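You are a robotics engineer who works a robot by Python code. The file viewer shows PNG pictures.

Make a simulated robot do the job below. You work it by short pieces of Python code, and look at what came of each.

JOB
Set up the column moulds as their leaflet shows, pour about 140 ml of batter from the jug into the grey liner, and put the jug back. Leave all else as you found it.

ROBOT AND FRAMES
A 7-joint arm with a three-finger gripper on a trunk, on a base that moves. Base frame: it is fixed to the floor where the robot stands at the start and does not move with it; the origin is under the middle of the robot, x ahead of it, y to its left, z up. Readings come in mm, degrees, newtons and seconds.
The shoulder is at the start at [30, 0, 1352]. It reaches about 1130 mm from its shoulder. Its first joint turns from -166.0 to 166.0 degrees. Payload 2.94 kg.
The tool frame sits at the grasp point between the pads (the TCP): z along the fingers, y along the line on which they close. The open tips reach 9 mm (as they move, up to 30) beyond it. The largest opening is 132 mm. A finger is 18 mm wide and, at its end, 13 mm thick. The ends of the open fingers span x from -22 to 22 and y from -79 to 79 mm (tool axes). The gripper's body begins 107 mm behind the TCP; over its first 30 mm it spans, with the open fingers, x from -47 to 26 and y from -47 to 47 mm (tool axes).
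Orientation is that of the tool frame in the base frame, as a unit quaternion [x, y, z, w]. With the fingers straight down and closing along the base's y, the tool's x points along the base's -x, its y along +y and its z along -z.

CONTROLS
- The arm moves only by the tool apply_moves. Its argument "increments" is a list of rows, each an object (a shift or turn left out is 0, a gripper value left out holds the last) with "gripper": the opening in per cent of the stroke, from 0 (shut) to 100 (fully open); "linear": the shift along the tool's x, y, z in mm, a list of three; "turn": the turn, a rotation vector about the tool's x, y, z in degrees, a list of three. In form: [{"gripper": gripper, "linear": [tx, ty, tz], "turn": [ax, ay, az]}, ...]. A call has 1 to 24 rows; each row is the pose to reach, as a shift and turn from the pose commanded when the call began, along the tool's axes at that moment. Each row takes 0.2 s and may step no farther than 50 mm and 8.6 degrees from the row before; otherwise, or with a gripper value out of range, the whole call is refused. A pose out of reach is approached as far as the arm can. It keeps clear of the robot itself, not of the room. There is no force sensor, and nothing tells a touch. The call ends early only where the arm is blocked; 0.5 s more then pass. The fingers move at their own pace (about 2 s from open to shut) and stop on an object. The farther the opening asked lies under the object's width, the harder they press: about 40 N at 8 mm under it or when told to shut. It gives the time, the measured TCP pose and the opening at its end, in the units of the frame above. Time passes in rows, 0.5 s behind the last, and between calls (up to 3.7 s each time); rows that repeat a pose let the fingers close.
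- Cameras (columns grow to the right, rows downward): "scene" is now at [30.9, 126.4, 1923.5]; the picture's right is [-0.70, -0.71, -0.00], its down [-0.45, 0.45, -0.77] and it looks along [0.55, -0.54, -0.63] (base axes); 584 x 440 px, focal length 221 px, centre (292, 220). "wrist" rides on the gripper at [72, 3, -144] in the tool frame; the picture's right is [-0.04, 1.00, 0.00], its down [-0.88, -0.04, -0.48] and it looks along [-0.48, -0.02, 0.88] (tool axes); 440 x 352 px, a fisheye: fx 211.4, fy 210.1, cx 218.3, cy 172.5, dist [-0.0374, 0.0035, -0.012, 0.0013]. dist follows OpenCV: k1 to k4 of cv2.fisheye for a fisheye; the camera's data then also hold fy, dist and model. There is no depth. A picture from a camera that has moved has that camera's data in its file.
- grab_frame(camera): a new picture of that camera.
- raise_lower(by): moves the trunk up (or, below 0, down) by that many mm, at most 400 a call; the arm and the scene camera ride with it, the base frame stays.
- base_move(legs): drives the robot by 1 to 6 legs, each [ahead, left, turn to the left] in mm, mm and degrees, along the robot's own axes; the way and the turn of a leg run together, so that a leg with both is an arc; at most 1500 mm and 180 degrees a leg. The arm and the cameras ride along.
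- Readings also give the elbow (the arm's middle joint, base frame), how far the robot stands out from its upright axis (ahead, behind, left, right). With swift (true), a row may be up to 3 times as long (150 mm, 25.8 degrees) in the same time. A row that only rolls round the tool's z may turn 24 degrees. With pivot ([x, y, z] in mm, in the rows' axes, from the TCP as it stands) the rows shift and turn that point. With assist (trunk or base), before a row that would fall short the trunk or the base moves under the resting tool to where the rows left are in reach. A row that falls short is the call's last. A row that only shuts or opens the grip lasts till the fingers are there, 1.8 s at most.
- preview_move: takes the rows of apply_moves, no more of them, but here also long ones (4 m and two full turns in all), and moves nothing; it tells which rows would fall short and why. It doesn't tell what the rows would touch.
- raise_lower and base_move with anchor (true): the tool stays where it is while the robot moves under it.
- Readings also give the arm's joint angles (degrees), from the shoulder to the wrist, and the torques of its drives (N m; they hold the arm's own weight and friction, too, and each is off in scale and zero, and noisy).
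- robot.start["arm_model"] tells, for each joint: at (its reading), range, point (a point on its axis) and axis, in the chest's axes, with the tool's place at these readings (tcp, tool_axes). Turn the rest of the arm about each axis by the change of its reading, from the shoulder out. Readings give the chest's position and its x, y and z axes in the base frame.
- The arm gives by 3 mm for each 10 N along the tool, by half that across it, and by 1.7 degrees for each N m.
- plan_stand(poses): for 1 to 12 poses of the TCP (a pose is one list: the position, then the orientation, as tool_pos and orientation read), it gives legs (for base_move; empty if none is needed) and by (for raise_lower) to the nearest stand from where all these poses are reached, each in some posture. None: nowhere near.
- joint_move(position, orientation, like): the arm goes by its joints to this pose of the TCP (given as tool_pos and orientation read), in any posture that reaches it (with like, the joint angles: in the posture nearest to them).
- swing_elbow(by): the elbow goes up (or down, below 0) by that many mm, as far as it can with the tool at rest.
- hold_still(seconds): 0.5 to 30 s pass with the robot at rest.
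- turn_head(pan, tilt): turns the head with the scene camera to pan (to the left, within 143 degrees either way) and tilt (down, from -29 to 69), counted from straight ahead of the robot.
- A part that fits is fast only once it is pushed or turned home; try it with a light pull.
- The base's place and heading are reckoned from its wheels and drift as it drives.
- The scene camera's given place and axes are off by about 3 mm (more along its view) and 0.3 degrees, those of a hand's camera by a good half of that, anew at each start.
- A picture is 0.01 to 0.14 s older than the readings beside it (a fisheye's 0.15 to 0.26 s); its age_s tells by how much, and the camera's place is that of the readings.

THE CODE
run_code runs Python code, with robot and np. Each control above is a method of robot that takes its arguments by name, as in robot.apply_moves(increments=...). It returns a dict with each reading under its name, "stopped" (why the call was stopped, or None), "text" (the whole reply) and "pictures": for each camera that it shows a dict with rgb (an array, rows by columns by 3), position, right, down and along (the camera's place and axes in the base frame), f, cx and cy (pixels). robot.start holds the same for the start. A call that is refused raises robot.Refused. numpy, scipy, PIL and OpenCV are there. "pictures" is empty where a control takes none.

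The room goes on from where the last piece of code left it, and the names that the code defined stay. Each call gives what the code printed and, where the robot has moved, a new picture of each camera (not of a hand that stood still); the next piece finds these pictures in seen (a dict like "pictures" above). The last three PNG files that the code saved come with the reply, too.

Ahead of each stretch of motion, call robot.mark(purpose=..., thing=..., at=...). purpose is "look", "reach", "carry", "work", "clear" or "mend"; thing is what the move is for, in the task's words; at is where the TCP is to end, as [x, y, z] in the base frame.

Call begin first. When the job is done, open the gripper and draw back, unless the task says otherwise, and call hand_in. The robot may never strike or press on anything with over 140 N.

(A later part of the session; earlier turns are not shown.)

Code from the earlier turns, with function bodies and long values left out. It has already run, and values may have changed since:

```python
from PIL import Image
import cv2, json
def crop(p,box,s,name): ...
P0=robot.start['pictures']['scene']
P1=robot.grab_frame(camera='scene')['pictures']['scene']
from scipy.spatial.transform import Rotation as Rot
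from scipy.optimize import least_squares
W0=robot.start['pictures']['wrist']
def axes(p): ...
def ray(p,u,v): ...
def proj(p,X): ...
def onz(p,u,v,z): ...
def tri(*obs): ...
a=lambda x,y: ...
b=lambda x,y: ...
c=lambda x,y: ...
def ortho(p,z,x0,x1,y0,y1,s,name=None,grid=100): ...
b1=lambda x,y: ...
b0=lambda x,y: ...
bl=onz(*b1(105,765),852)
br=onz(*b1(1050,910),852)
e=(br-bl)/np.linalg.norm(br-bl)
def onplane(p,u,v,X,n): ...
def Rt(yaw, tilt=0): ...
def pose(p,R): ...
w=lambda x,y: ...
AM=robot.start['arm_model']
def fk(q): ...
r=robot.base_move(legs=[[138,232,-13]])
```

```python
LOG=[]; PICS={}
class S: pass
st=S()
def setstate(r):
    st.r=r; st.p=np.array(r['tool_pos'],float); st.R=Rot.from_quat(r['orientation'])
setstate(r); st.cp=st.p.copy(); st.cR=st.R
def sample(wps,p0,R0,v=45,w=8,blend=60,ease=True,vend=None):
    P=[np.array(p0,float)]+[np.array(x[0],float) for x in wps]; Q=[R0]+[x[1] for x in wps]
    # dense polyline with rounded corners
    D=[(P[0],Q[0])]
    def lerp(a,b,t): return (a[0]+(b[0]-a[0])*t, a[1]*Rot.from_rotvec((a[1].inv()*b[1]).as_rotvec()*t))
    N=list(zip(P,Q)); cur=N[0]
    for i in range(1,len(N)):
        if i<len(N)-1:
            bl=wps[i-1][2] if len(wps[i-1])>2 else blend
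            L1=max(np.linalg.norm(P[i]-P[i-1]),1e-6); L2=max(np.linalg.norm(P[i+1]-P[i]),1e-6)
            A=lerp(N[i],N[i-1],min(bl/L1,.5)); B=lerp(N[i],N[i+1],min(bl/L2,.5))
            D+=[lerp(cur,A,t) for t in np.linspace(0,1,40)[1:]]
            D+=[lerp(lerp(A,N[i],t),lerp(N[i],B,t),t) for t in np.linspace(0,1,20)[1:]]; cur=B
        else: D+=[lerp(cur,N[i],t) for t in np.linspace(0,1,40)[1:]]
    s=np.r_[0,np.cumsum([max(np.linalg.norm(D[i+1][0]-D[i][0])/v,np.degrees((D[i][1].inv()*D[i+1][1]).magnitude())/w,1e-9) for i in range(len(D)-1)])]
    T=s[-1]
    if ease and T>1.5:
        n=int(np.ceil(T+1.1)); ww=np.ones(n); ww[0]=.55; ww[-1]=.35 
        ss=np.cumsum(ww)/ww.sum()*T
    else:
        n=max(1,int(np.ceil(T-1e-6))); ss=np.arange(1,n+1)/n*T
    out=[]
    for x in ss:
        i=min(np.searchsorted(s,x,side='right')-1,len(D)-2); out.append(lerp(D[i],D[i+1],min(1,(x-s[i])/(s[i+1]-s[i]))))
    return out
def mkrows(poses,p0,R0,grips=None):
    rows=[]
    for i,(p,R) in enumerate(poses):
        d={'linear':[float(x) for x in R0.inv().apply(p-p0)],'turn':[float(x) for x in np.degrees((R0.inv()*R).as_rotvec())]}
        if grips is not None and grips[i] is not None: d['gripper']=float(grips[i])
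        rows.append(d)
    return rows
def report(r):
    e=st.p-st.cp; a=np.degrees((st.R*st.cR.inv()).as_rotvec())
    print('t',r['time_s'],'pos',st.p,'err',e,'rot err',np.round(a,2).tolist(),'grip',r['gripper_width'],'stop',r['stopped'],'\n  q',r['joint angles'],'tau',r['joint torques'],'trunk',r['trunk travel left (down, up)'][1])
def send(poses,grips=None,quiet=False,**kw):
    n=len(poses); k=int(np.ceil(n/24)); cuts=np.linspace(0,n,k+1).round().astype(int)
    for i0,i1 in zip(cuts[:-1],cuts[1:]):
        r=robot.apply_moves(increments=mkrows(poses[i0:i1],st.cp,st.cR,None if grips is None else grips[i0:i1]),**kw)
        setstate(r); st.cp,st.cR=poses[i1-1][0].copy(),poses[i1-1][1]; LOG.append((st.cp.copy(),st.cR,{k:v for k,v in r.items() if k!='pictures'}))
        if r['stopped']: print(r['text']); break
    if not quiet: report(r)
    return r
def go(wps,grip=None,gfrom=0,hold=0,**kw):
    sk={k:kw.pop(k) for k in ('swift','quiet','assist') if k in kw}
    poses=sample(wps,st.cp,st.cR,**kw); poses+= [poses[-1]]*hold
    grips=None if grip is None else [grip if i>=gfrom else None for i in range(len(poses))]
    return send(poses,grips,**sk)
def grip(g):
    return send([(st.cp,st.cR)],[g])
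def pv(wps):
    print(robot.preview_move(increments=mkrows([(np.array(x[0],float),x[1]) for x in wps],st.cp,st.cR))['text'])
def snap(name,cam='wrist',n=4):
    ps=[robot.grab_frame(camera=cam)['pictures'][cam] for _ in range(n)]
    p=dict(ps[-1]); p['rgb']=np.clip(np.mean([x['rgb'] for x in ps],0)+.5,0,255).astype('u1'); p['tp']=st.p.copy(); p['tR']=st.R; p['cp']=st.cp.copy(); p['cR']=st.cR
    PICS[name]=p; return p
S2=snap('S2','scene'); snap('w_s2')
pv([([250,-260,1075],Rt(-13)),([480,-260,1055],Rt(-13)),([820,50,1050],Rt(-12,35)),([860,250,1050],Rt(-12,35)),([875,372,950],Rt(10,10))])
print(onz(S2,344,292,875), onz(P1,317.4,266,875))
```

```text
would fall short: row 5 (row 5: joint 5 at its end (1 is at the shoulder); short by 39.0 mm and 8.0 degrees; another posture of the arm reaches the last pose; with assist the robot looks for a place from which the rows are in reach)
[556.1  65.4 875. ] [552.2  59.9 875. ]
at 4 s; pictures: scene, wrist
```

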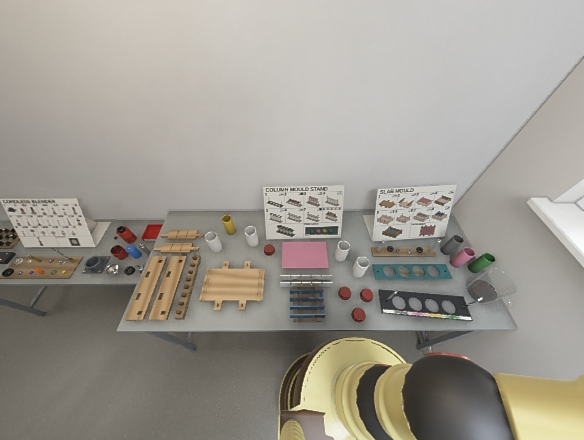

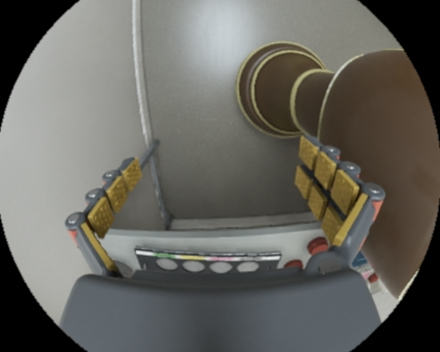

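```python
for z in (1100,1174,1250): print(z,onz(S2,352,338,z),onz(S2,280,390,z),onz(S2,296,353,z))
crop(S2,(260,310,460,440),6,'a.png')
lo=np.array(AM['range'])[:,0]; hi=np.array(AM['range'])[:,1]
def ik(p,R,q0=None,dz=0):
    C=Rot.from_matrix(np.array(st.r['chest axes']).T); c=np.array(st.r['chest position'])+[0,0,dz]
    pl=C.inv().apply(np.array(p)-c); Rl=C.inv()*R
    if q0 is None:
        j1=-np.degrees(np.arctan2(pl[1],pl[0]-30)); q0=[j1,20,40,80,0,40,-j1*.5]
    q0=np.clip(q0,lo+.1,hi-.1)
    def f(q):
        t,Q,_=fk(q); return np.r_[t-pl,300*(Q*Rl.inv()).as_rotvec(),.02*(q[2]-.42*q[3])]
    s=least_squares(f,q0,bounds=(lo,hi)); return s.x,np.linalg.norm(s.fun[:3])
for dz in (0,-130,-200):
    print(dz)
    for n,p,R in [('leaf',[820,50,1050],Rt(-12,25)),('plugD',[455,35,880],Rt(-13)),('hole1',[465,-170,880],Rt(-105)),('hole1hi',[465,-170,1100],Rt(-105)),('hole3',[420,-312,1100],Rt(-105,22)),('yellow',[1054,570,950],Rt(23,22)),('T1',[959,660,930],Rt(30,15)),('green',[539,-635,950],Rt(-68,18)),('sleeve',[680,-490,900],Rt(-55))]:
        print('  ',n,*ik(p,R,dz=dz))
```

```text
1100 [ 340.   165.6 1100. ] [ 260.8  420.1 1100. ] [ 340.   353.4 1100. ]
1174 [ 331.5  185.9 1174. ] [ 259.6  417.  1174. ] [ 331.5  356.5 1174. ]
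1250 [ 322.8  206.8 1250. ] [ 258.3  413.9 1250. ] [ 322.8  359.6 1250. ]
0
   leaf [  1.5  22.4  38.   90.5  15.2   4.3 -17.5] 9.308109838457312e-13
   plugD [ 20.1  28.7  47.1 112.2  -0.3  -8.  -19.8] 2.5421149729252077e-13
   hole1 [40.9 36.  39.7 94.6  0.3  9.7 50.8] 2.9536706862851543e-13
   hole1hi [ 40.9   5.3  42.1 100.3   0.1  32.2  51. ] 2.1457920056692358e-13
   hole3 [ 45.7  11.   40.6  96.7 -45.3  22.3  87.1] 9.515968624090878e-13
   yellow [-35.7  82.6   9.4  22.3   0.3  43.6  -0.5] 4.856703836433968e-13
   T1 [-43.4  78.3  12.1  28.7  -0.1  45.8   0.5] 2.6667985607082075e-12
   green [54.4 79.1 11.1 26.4 -0.2 45.4  0.7] 4.07214763267173e-12
   sleeve [ 41.9 102.2 -10.5  16.3   0.1  71.3   0.1] 4.472984326430966
-130
   leaf [ 1.6  8.7 37.9 90.3  3.7 18.1 -5.8] 6.081292196657148e-13
   plugD [ 20.1   2.5  49.8 118.7   0.3   9.  -20.5] 2.0147363782652157e-13
   hole1 [40.9 16.9 41.8 99.6  0.1 21.7 50.9] 4.1771211433283125e-13
   hole1hi [40.9 -7.3 40.9 97.4  0.1 49.1 51. ] 3.113442275577916e-13
   hole3 [ 45.7  -1.8  39.7  94.5 -27.9  35.2  67.4] 9.306753742085301e-13
   yellow [-35.7  68.1  12.4  29.5   0.2  47.9  -0.5] 4.687428401686771e-13
   T1 [-43.4  64.4  14.7  35.   -0.1  50.9   0.4] 2.1548079781751843e-12
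   green [54.4 65.6 13.5 32.1 -0.2 50.8  0.7] 1.1814682745140617e-12
   sleeve [41.9 78.9  7.8 18.6  0.1 74.7  0.1] 6.629024818318272e-13
-200
   leaf [ 1.6  3.3 37.1 88.3  2.6 26.3 -4.7] 3.4017117524131846e-13
   plugD [ 20.2 -11.1  50.3 119.7   0.1  21.1 -20.3] 2.3437142008433856e-13
   hole1 [ 40.9   7.7  42.2 100.4   0.1  29.7  51. ] 1.2710574864626038e-13
   hole1hi [ 40.9 -11.7  39.4  93.9   0.1  58.3  51. ] 1.6862632780052368e-12
   hole3 [ 45.8  -6.4  38.4  91.5 -23.2  43.3  61.3] 1.2706006180701105e-12
   yellow [-35.7  63.6  12.2  29.1   0.2  53.   -0.5] 1.748570459229998e-12
   T1 [-43.4  59.6  14.7  34.9  -0.1  55.8   0.4] 9.6842569731739e-13
   green [54.4 61.3 13.2 31.5 -0.2 56.   0.6] 3.515571301265078e-13
   sleeve [41.9 73.2  8.3 19.9  0.1 78.6  0.1] 3.770565843246231e-13
at 4 s; pictures: a.png
```

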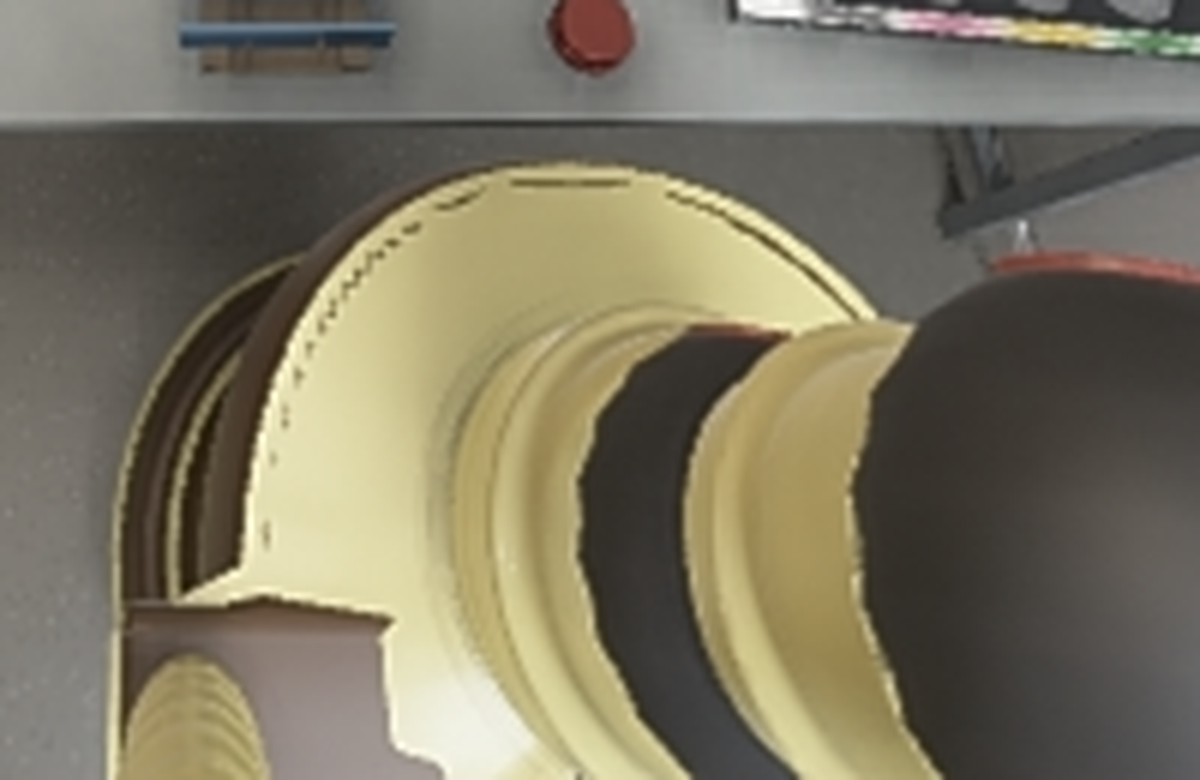

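```python
robot.mark(purpose="look",thing="stand and leaflet",at=[490,-255,1055])
r=robot.raise_lower(by=-200,anchor=True); print(r['text']); setstate(r); st.cp=st.p.copy(); st.cR=st.R
S3=snap('S3','scene')
pv([([250,-250,1070],Rt(-13)),([490,-255,1055],Rt(-13)),([820,50,1050],Rt(-12,25)),([860,250,1050],Rt(-12,25)),([875,372,950],Rt(10,10))])
crop(S3,(330,190,584,390),5.5,'a.png')
```

```text
time_s: 11.9
tool_pos: [41.4, -136.3, 1064.1]
orientation: [0.113, 0.994, 0.001, 0.0]
gripper_width: 131.9
joint angles: [100.3, -17.7, 39.0, 113.8, 0.0, 44.9, -100.3]
joint torques: [-0.38, -9.59, -26.4, -9.46, -0.18, 0.02, 0.02]
elbow: [169.6, 156.8, 1597.5]
out of reach, approached as far as the arm can: row 1
trunk travel left (down, up): [-255.0, 285.0]
robot x, y, heading: [158.2, 216.5, -13.0]
stands out: [270.0, 270.0, 270.0, 456.0]
chest position: [160.4, 212.7, 1190.1]
chest axes: [[0.9742, -0.2257, -0.0002], [0.2257, 0.9742, 0.001], [-0.0001, -0.001, 1.0]]
head pan, tilt: [0.1, 52.1]
every row is in reach
at 12 s; pictures: scene, wrist, a.png
```

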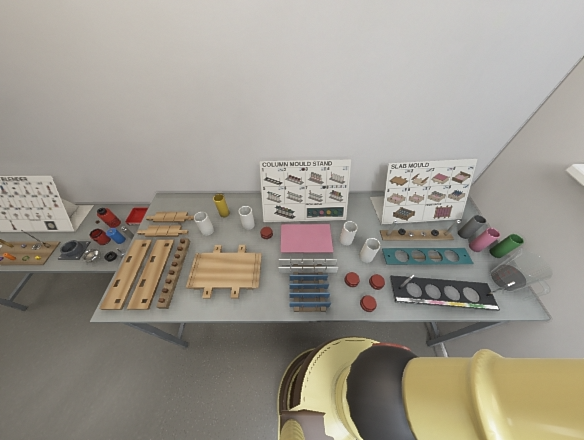

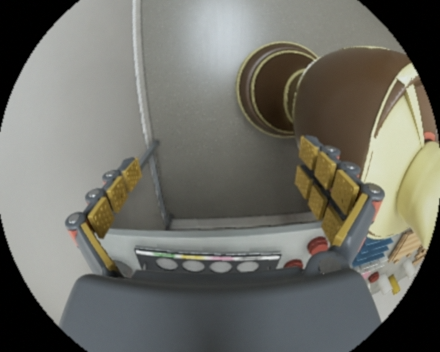

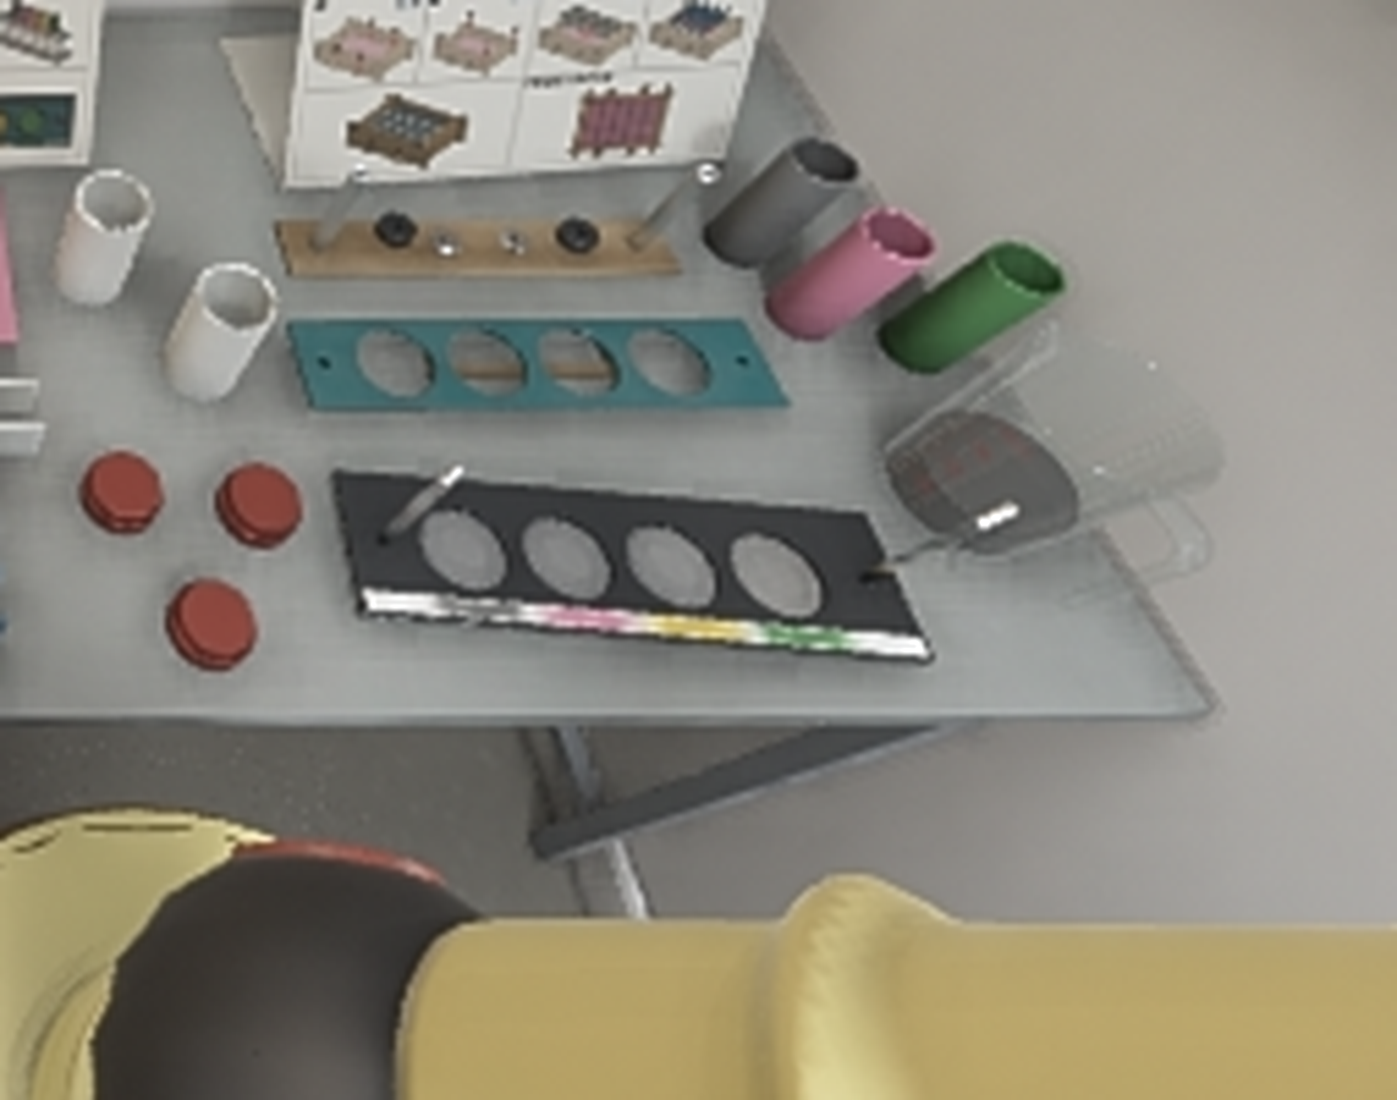

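```python
a=lambda x,y:(S3,330+x/5.5,190+y/5.5)
def height(base,top,z):
    B=onz(*base,z); o,d=ray(*top); t=((B-o)[:2]@d[:2])/(d[:2]@d[:2]); return B,(o+t*d)
print(height(a(385,538),a(460,468),865)); print(height(a(875,577),a(1015,511),865)); print('sleeve',height(a(320,245),a(362,173),860))
print('jug',height(a(965,490),a(1130,415),850))
go([([230,-230,1070],Rt(-13),150),([490,-255,1060],Rt(-13))])
p=snap('w1'); crop(p,(0,0,440,352),3.2,'a.png')
```

```text
(array([ 475.5, -115.6,  865. ]), array([ 474.5, -116. ,  990.8]))
(array([ 369.5, -446.3,  865. ]), array([ 367.9, -446.6,  991.1]))
sleeve (array([ 728. , -198.8,  860. ]), array([ 728.8, -198.1,  962.6]))
jug (array([ 413.2, -579.1,  850. ]), array([ 407.1, -580.1,  989.4]))
t 15.5 pos [ 492.9 -252.6 1062. ] err [2.9 2.4 2. ] rot err [0.11, -0.01, 0.03] grip 131.9 stop None 
  q [43.8, 6.2, 33.7, 88.8, 0.1, 51.2, -43.9] tau [-0.22, -17.57, -32.22, -9.84, -0.06, 0.08, 0.03] trunk 285.0
at 15 s; pictures: scene, wrist, a.png
```

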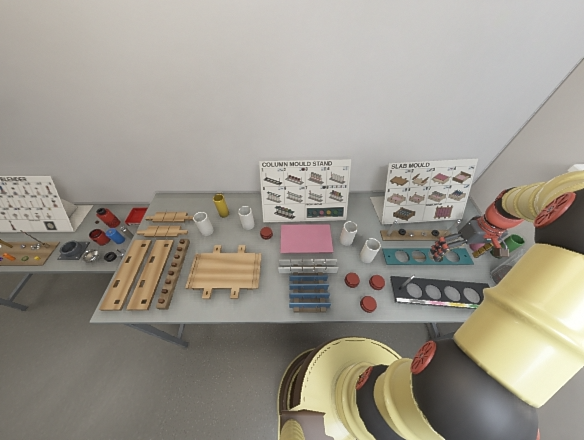

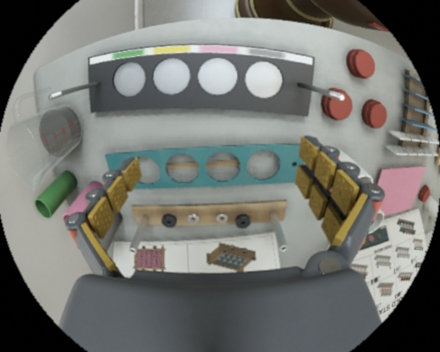

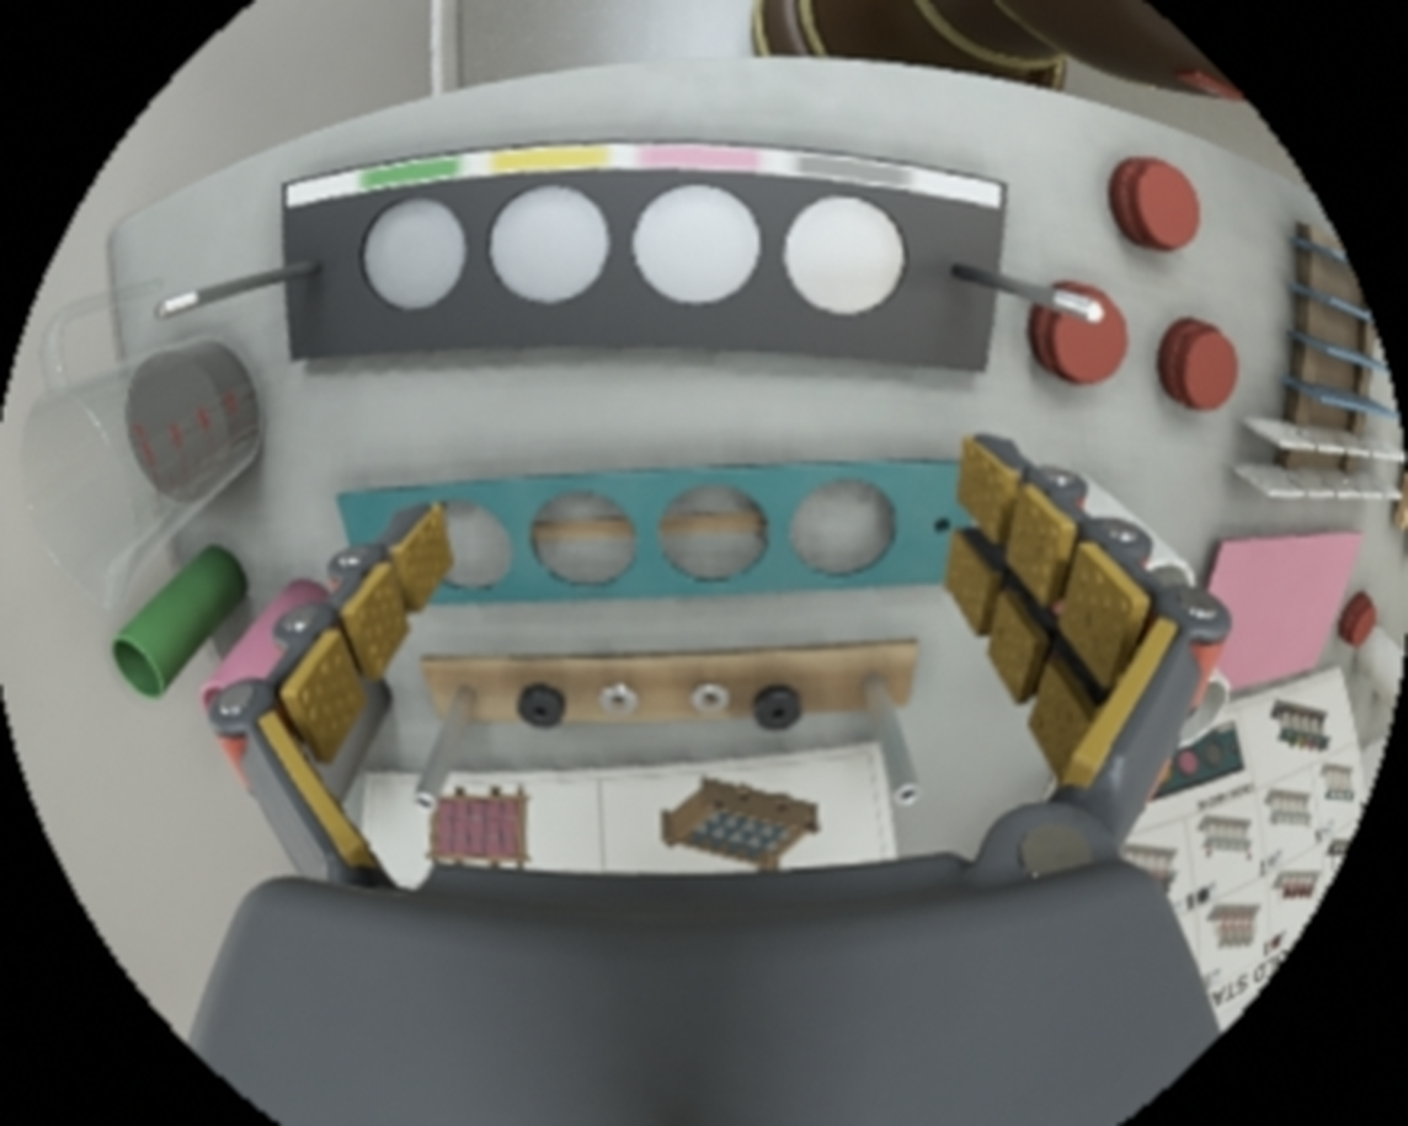

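```python
def sync(): st.cp=st.p.copy(); st.cR=st.R
sync()
robot.mark(purpose="look",thing="column mould leaflet",at=[915,66,1050])
go([([915,66,1050],Rt(-11.5,25))])
p=snap('l1',n=8)
def rect(p,O,e1,e2,w,h,s,name=None):
    X,Y=np.meshgrid(np.arange(w[0],w[1],1/s),np.arange(h[1],h[0],-1/s))
    uv=proj(p,O+X.reshape(-1,1)*e1+Y.reshape(-1,1)*e2); off=0 if 'dist' in p else .5
    im=cv2.remap(p['rgb'],(uv[:,0]-off).reshape(X.shape).astype('f4'),(uv[:,1]-off).reshape(X.shape).astype('f4'),cv2.INTER_LANCZOS4)
    if name: Image.fromarray(im).save(name)
    return im
LO=bl+[4,5,0]; Le2=np.array([152,-30,256.]); Le2/=np.linalg.norm(Le2); Le1=e
_=rect(p,LO,Le1,Le2,(130,440),(-10,310),4.2,'a.png')
```

```text
t 19.2 pos [ 913.4   61.4 1047.7] err [-1.6 -4.6 -2.3] rot err [-0.16, 0.07, 0.06] grip 131.9 stop None 
  q [-1.8, 17.0, 33.7, 76.8, -0.6, 27.1, 0.8] tau [-0.64, -22.13, -36.09, -10.91, -0.05, -0.71, 0.12] trunk 285.0
at 19 s; pictures: scene, wrist, a.png
```

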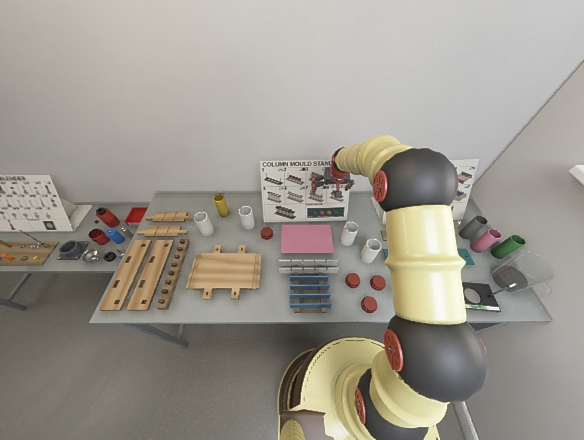

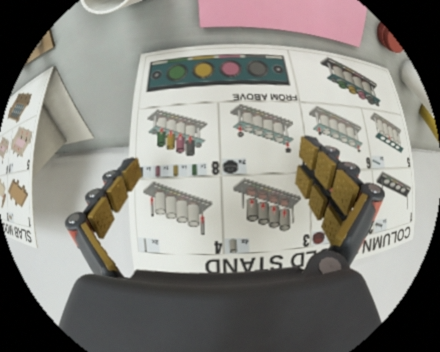

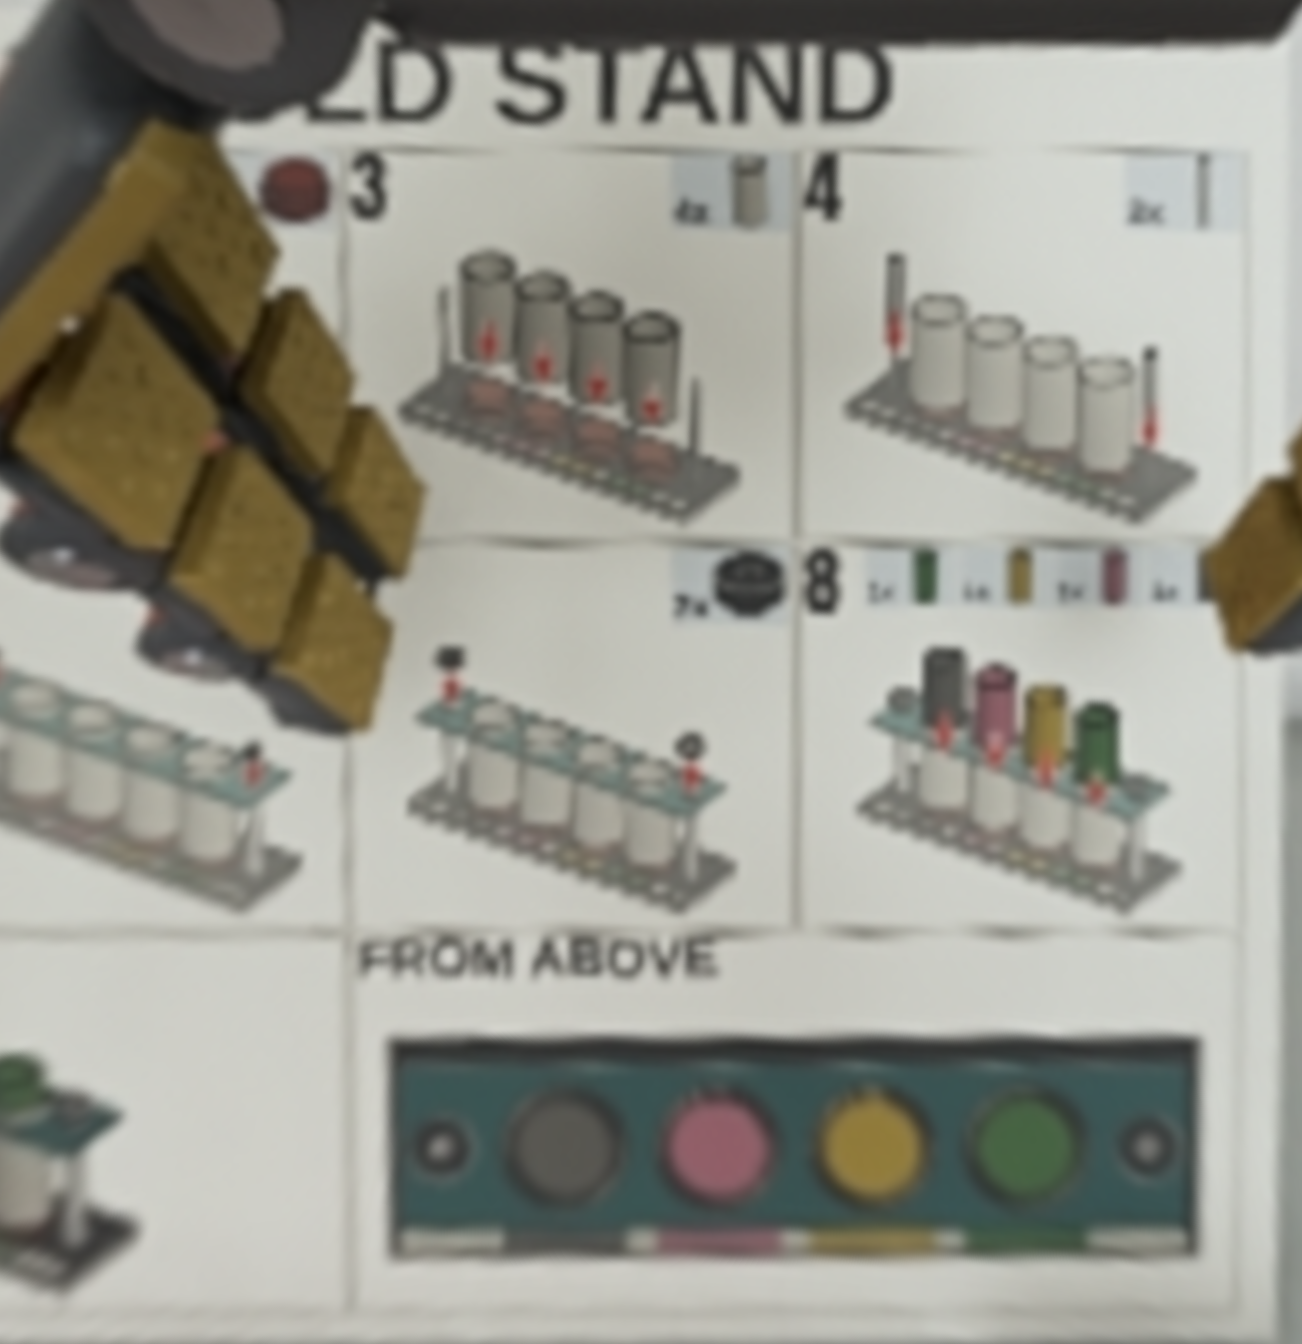

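```python
robot.mark(purpose="look",thing="column mould leaflet",at=[950,272,1050])
go([([950,272,1050],Rt(-11.5,25))])
p=snap('l2',n=8)
_=rect(p,LO,Le1,Le2,(-20,290),(-10,310),4.2,'a.png')
```

```text
t 20.8 pos [ 949.8  269.3 1049.5] err [-0.2 -2.7 -0.5] rot err [-0.36, 0.07, -0.11] grip 131.9 stop None 
  q [-20.6, 21.0, 32.7, 71.3, -15.7, 32.0, 30.9] tau [-0.22, -24.08, -36.93, -10.79, -0.24, -0.71, 0.08] trunk 285.0
at 21 s; pictures: scene, wrist, a.png
```

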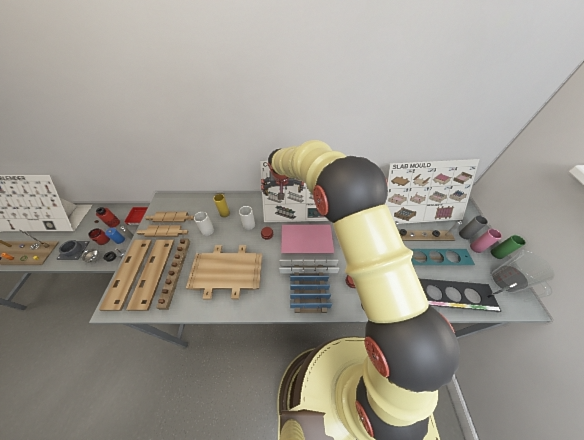

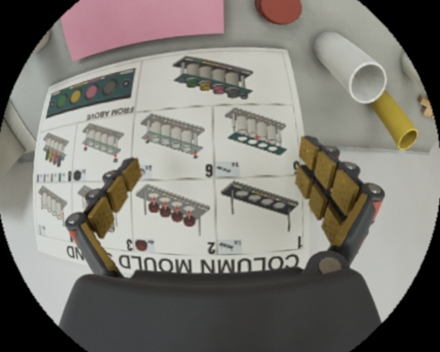

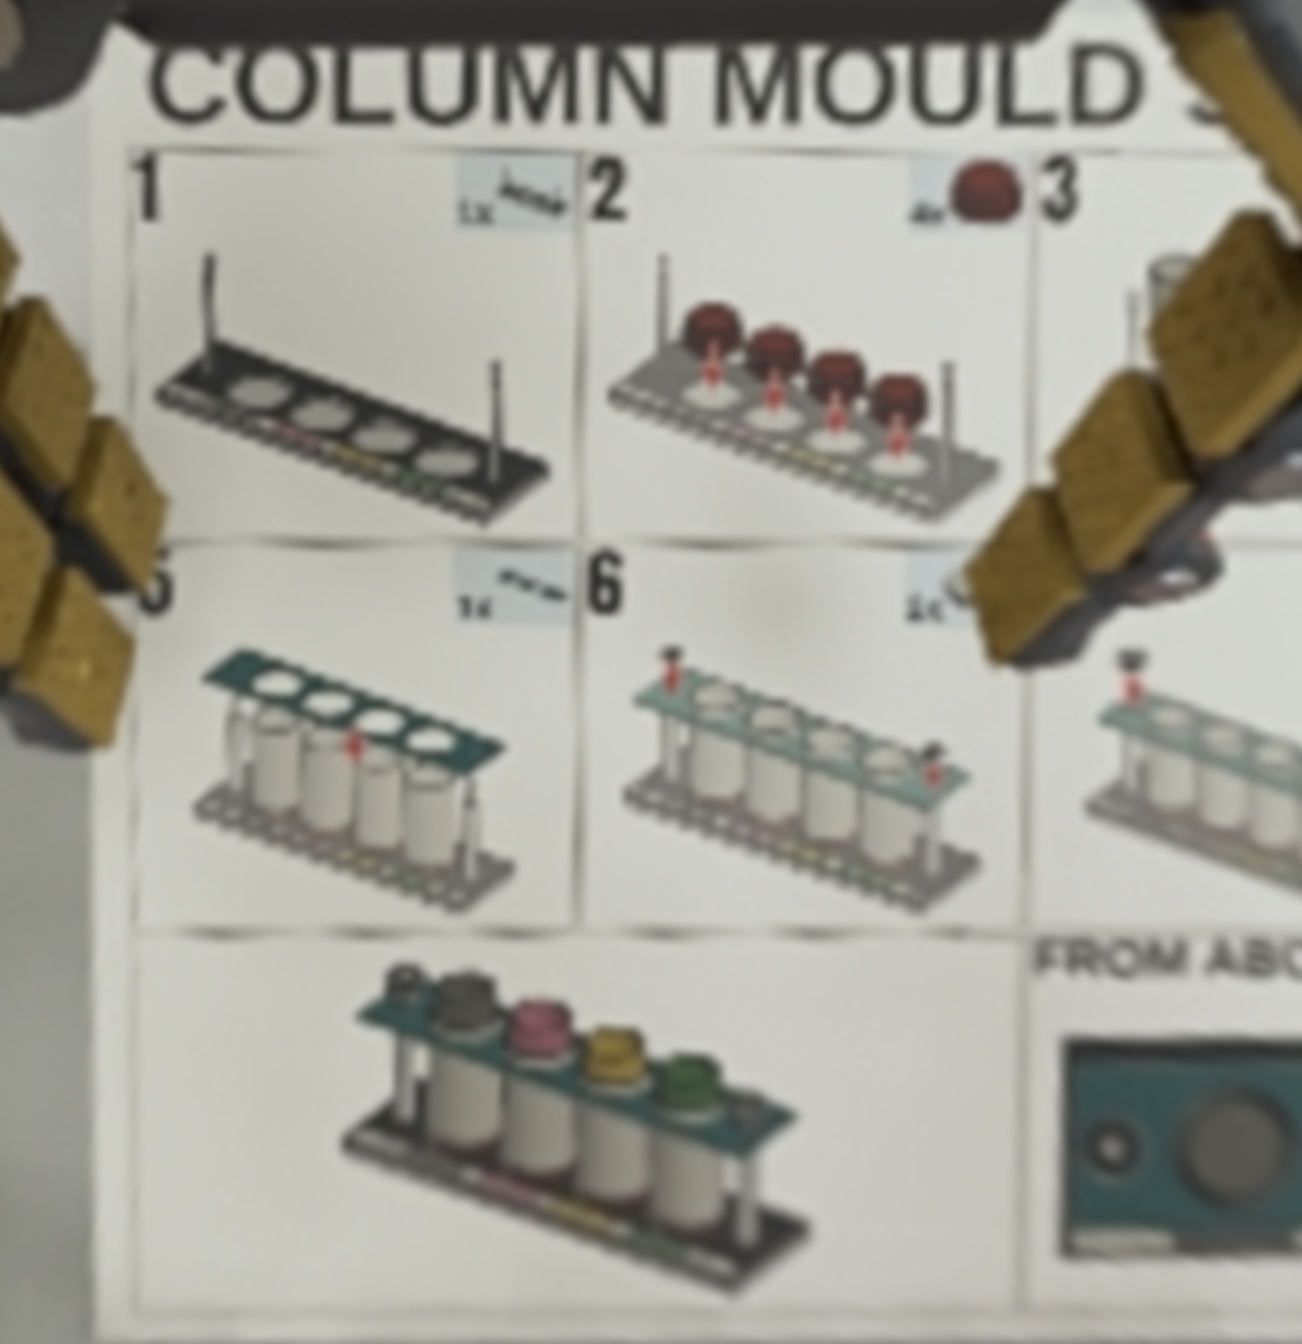

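```python
def view(p,X,half,s=None,name=None,up=(0,0,1),px=700,ov=None,gamma=1):
    # virtual pinhole view centred on X; half = half width in mm at X
    o=np.array(p['position'],float); X=np.array(X,float); d=(X-o)/np.linalg.norm(X-o)
    e1=np.cross(d,up); e1/=np.linalg.norm(e1); e2=np.cross(e1,d)
    s=px/(2*half); im=rect(p,X,e1,e2,(-half,half),(-half,half),s)
    if gamma!=1: im=(255*(im/255.)**gamma).astype('u1')
    im=np.ascontiguousarray(im)
    if ov is not None:
        for C in ov:
            C=np.atleast_2d(C); Y=o+(C-o)*(((X-o)@d)/((C-o)@d))[:,None]
            for y in Y: cv2.circle(im,(int(round(((y-X)@e1+half)*s)),int(round((half-(y-X)@e2)*s))),1,(0,255,0),-1)
    if name: Image.fromarray(im).save(name)
    return im
def tile(ims,name,cols=None):
    cols=cols or len(ims); h=max(i.shape[0] for i in ims); w=max(i.shape[1] for i in ims)
    T=np.zeros((h*int(np.ceil(len(ims)/cols)),w*cols,3),'u1')
    for k,i in enumerate(ims): T[k//cols*h:k//cols*h+i.shape[0],k%cols*w:k%cols*w+i.shape[1]]=i
    Image.fromarray(T).save(name)
tile([view(PICS['w1'],[455,37,865],45),view(PICS['w1'],[558,65,865],45),view(PICS['l2'],[875,375,865],45),view(S3,[875,375,865],45)],'a.png',2)
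tile([view(PICS['w1'],[730,-240,890],90),view(PICS['w1'],[680,-440,890],90),view(PICS['w1'],[413,-580,920],130),view(PICS['l2'],[990,500,900],130)],'b.png',2)
```

```text
at 21 s; pictures: a.png, b.png
```

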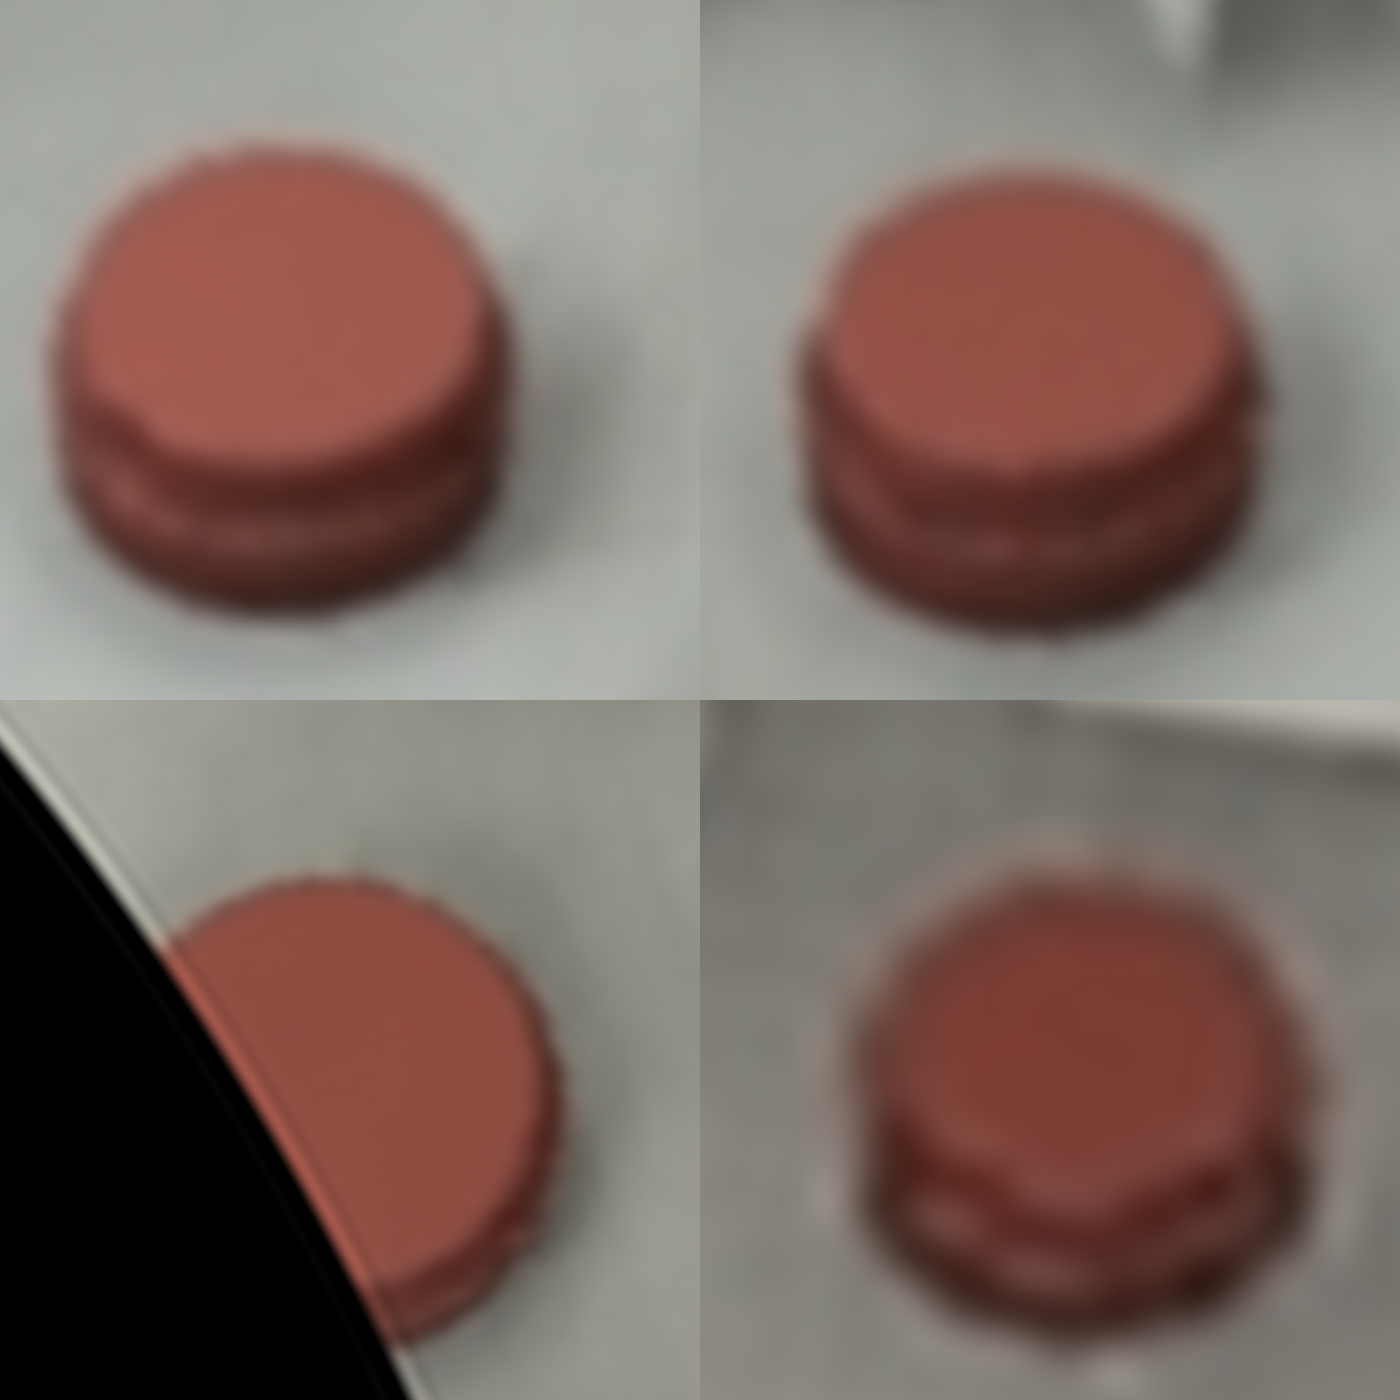

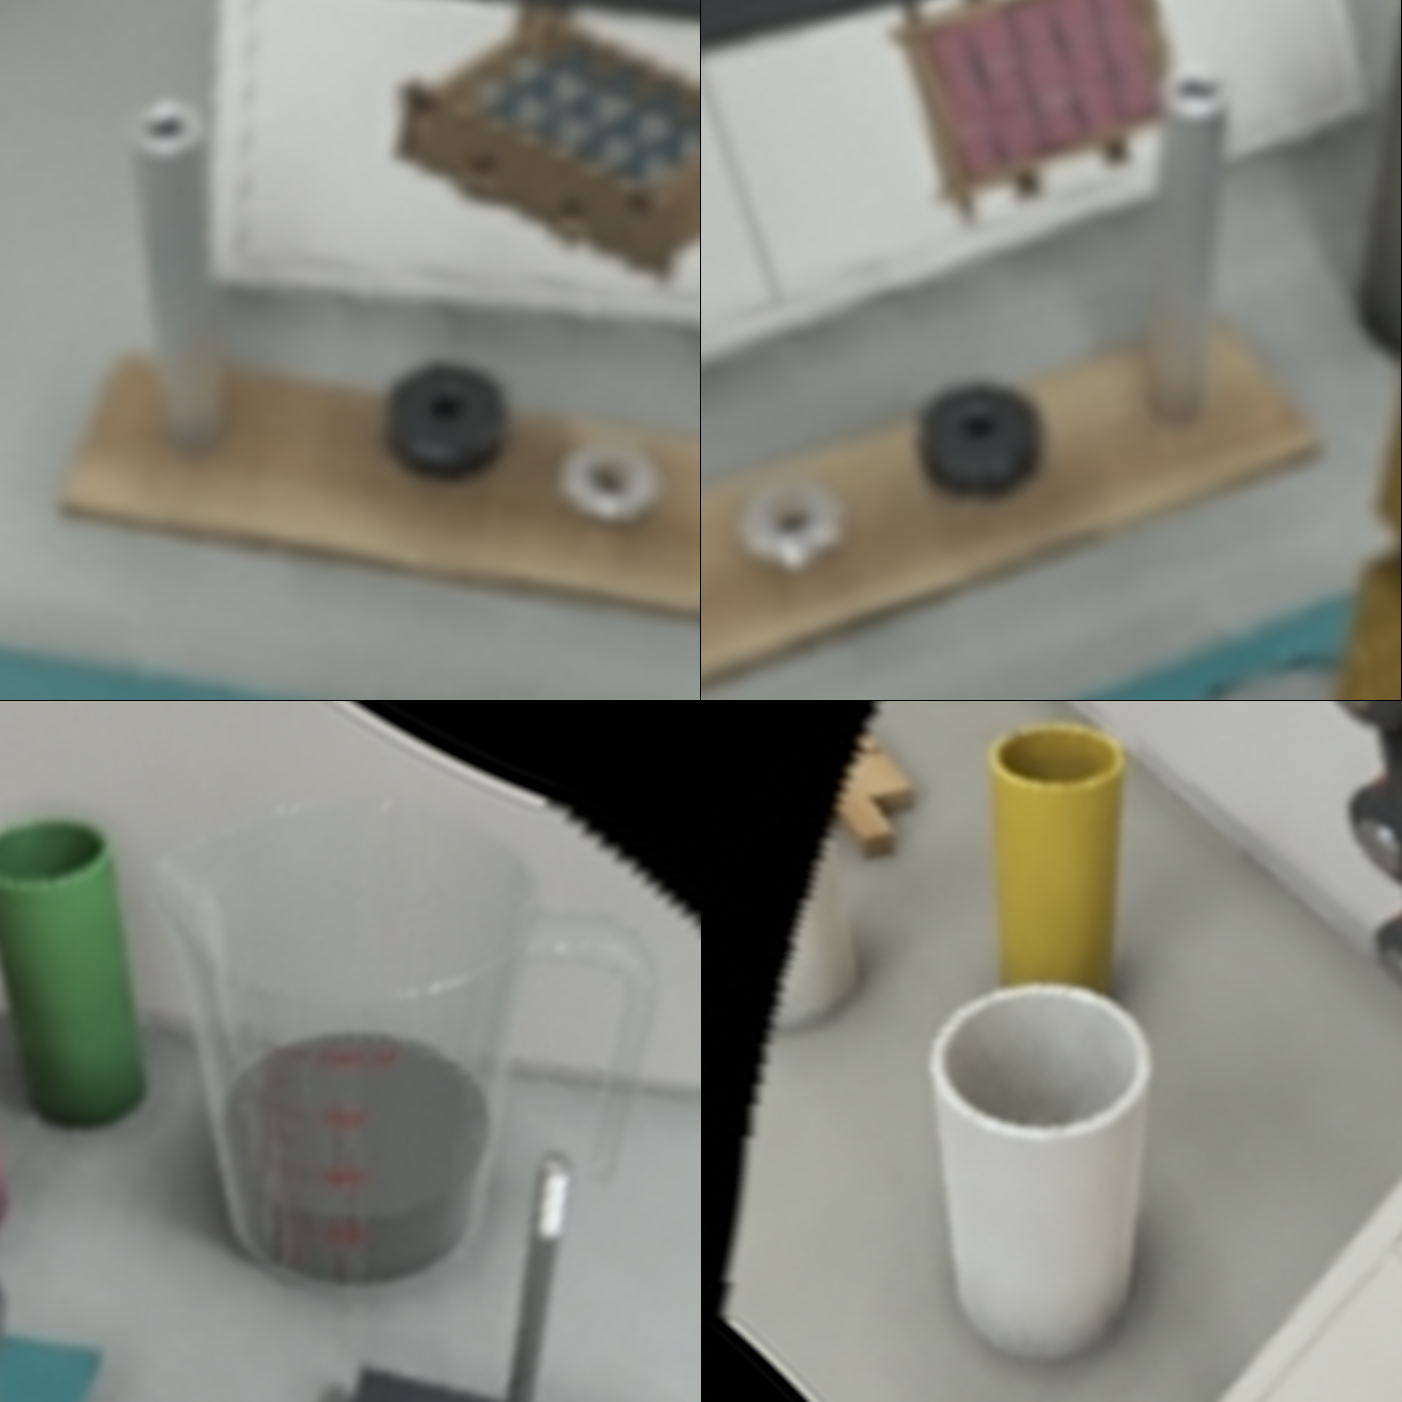

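```python
from scipy.ndimage import map_coordinates, gaussian_filter
def toolcam(p):
    q=dict(p); R=p['tR']; q['position']=R.inv().apply(np.array(p['position'])-p['tp'])
    for k in ('right','down','along'): q[k]=R.inv().apply(p[k])
    return q
for n in ('w_s2','w1','l1','l2'):
    q=toolcam(PICS[n]); print(n,np.round(q['position'],2).tolist(),np.round(q['right'],4).tolist(),np.round(q['along'],4).tolist())
q=toolcam(PICS['w1'])
for (x,y),Y in [((443,503),-66),((452,556),-66),((390,548),-66),((962,437),66),((958,497),66),((957,530),66),((944,580),66),((1017,475),66),((1073,532),66),((1147,600),66)]:
    print(onplane(q,x/3.2-.5,y/3.2-.5,np.array([0,Y,0.]),np.array([0,1.,0])))
ortho(PICS['w1'],865,300,600,-520,120,2.3,'a.png',grid=50)
print(PICS['w1']['dist'].tolist())
```

```text
w_s2 [72.63, 2.56, -143.3] [-0.0451, 0.999, -0.0004] [-0.4748, -0.0211, 0.8798]
w1 [73.03, 1.33, -144.18] [-0.0437, 0.9991, 0.0009] [-0.4736, -0.0215, 0.8805]
l1 [72.16, 3.61, -145.67] [-0.0456, 0.999, 0.0013] [-0.4761, -0.0229, 0.8791]
l2 [73.22, 2.44, -144.96] [-0.0448, 0.999, 0.0014] [-0.4751, -0.0225, 0.8797]
[ 11.3 -66.    2.6]
[ -3.  -66.    0.9]
[ 15.4 -66.  -29.4]
[20.  66.  12.3]
[ 3.9 66.  10.5]
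[-4.8 66.   8.3]
[-22.7  66.   12.4]
[ 23.1  66.  -21.6]
[ 22.8  66.  -47.9]
[ 24.3  66.  -73.7]
[-0.0374, 0.0035, -0.012, 0.0013]
at 21 s; pictures: a.png
```

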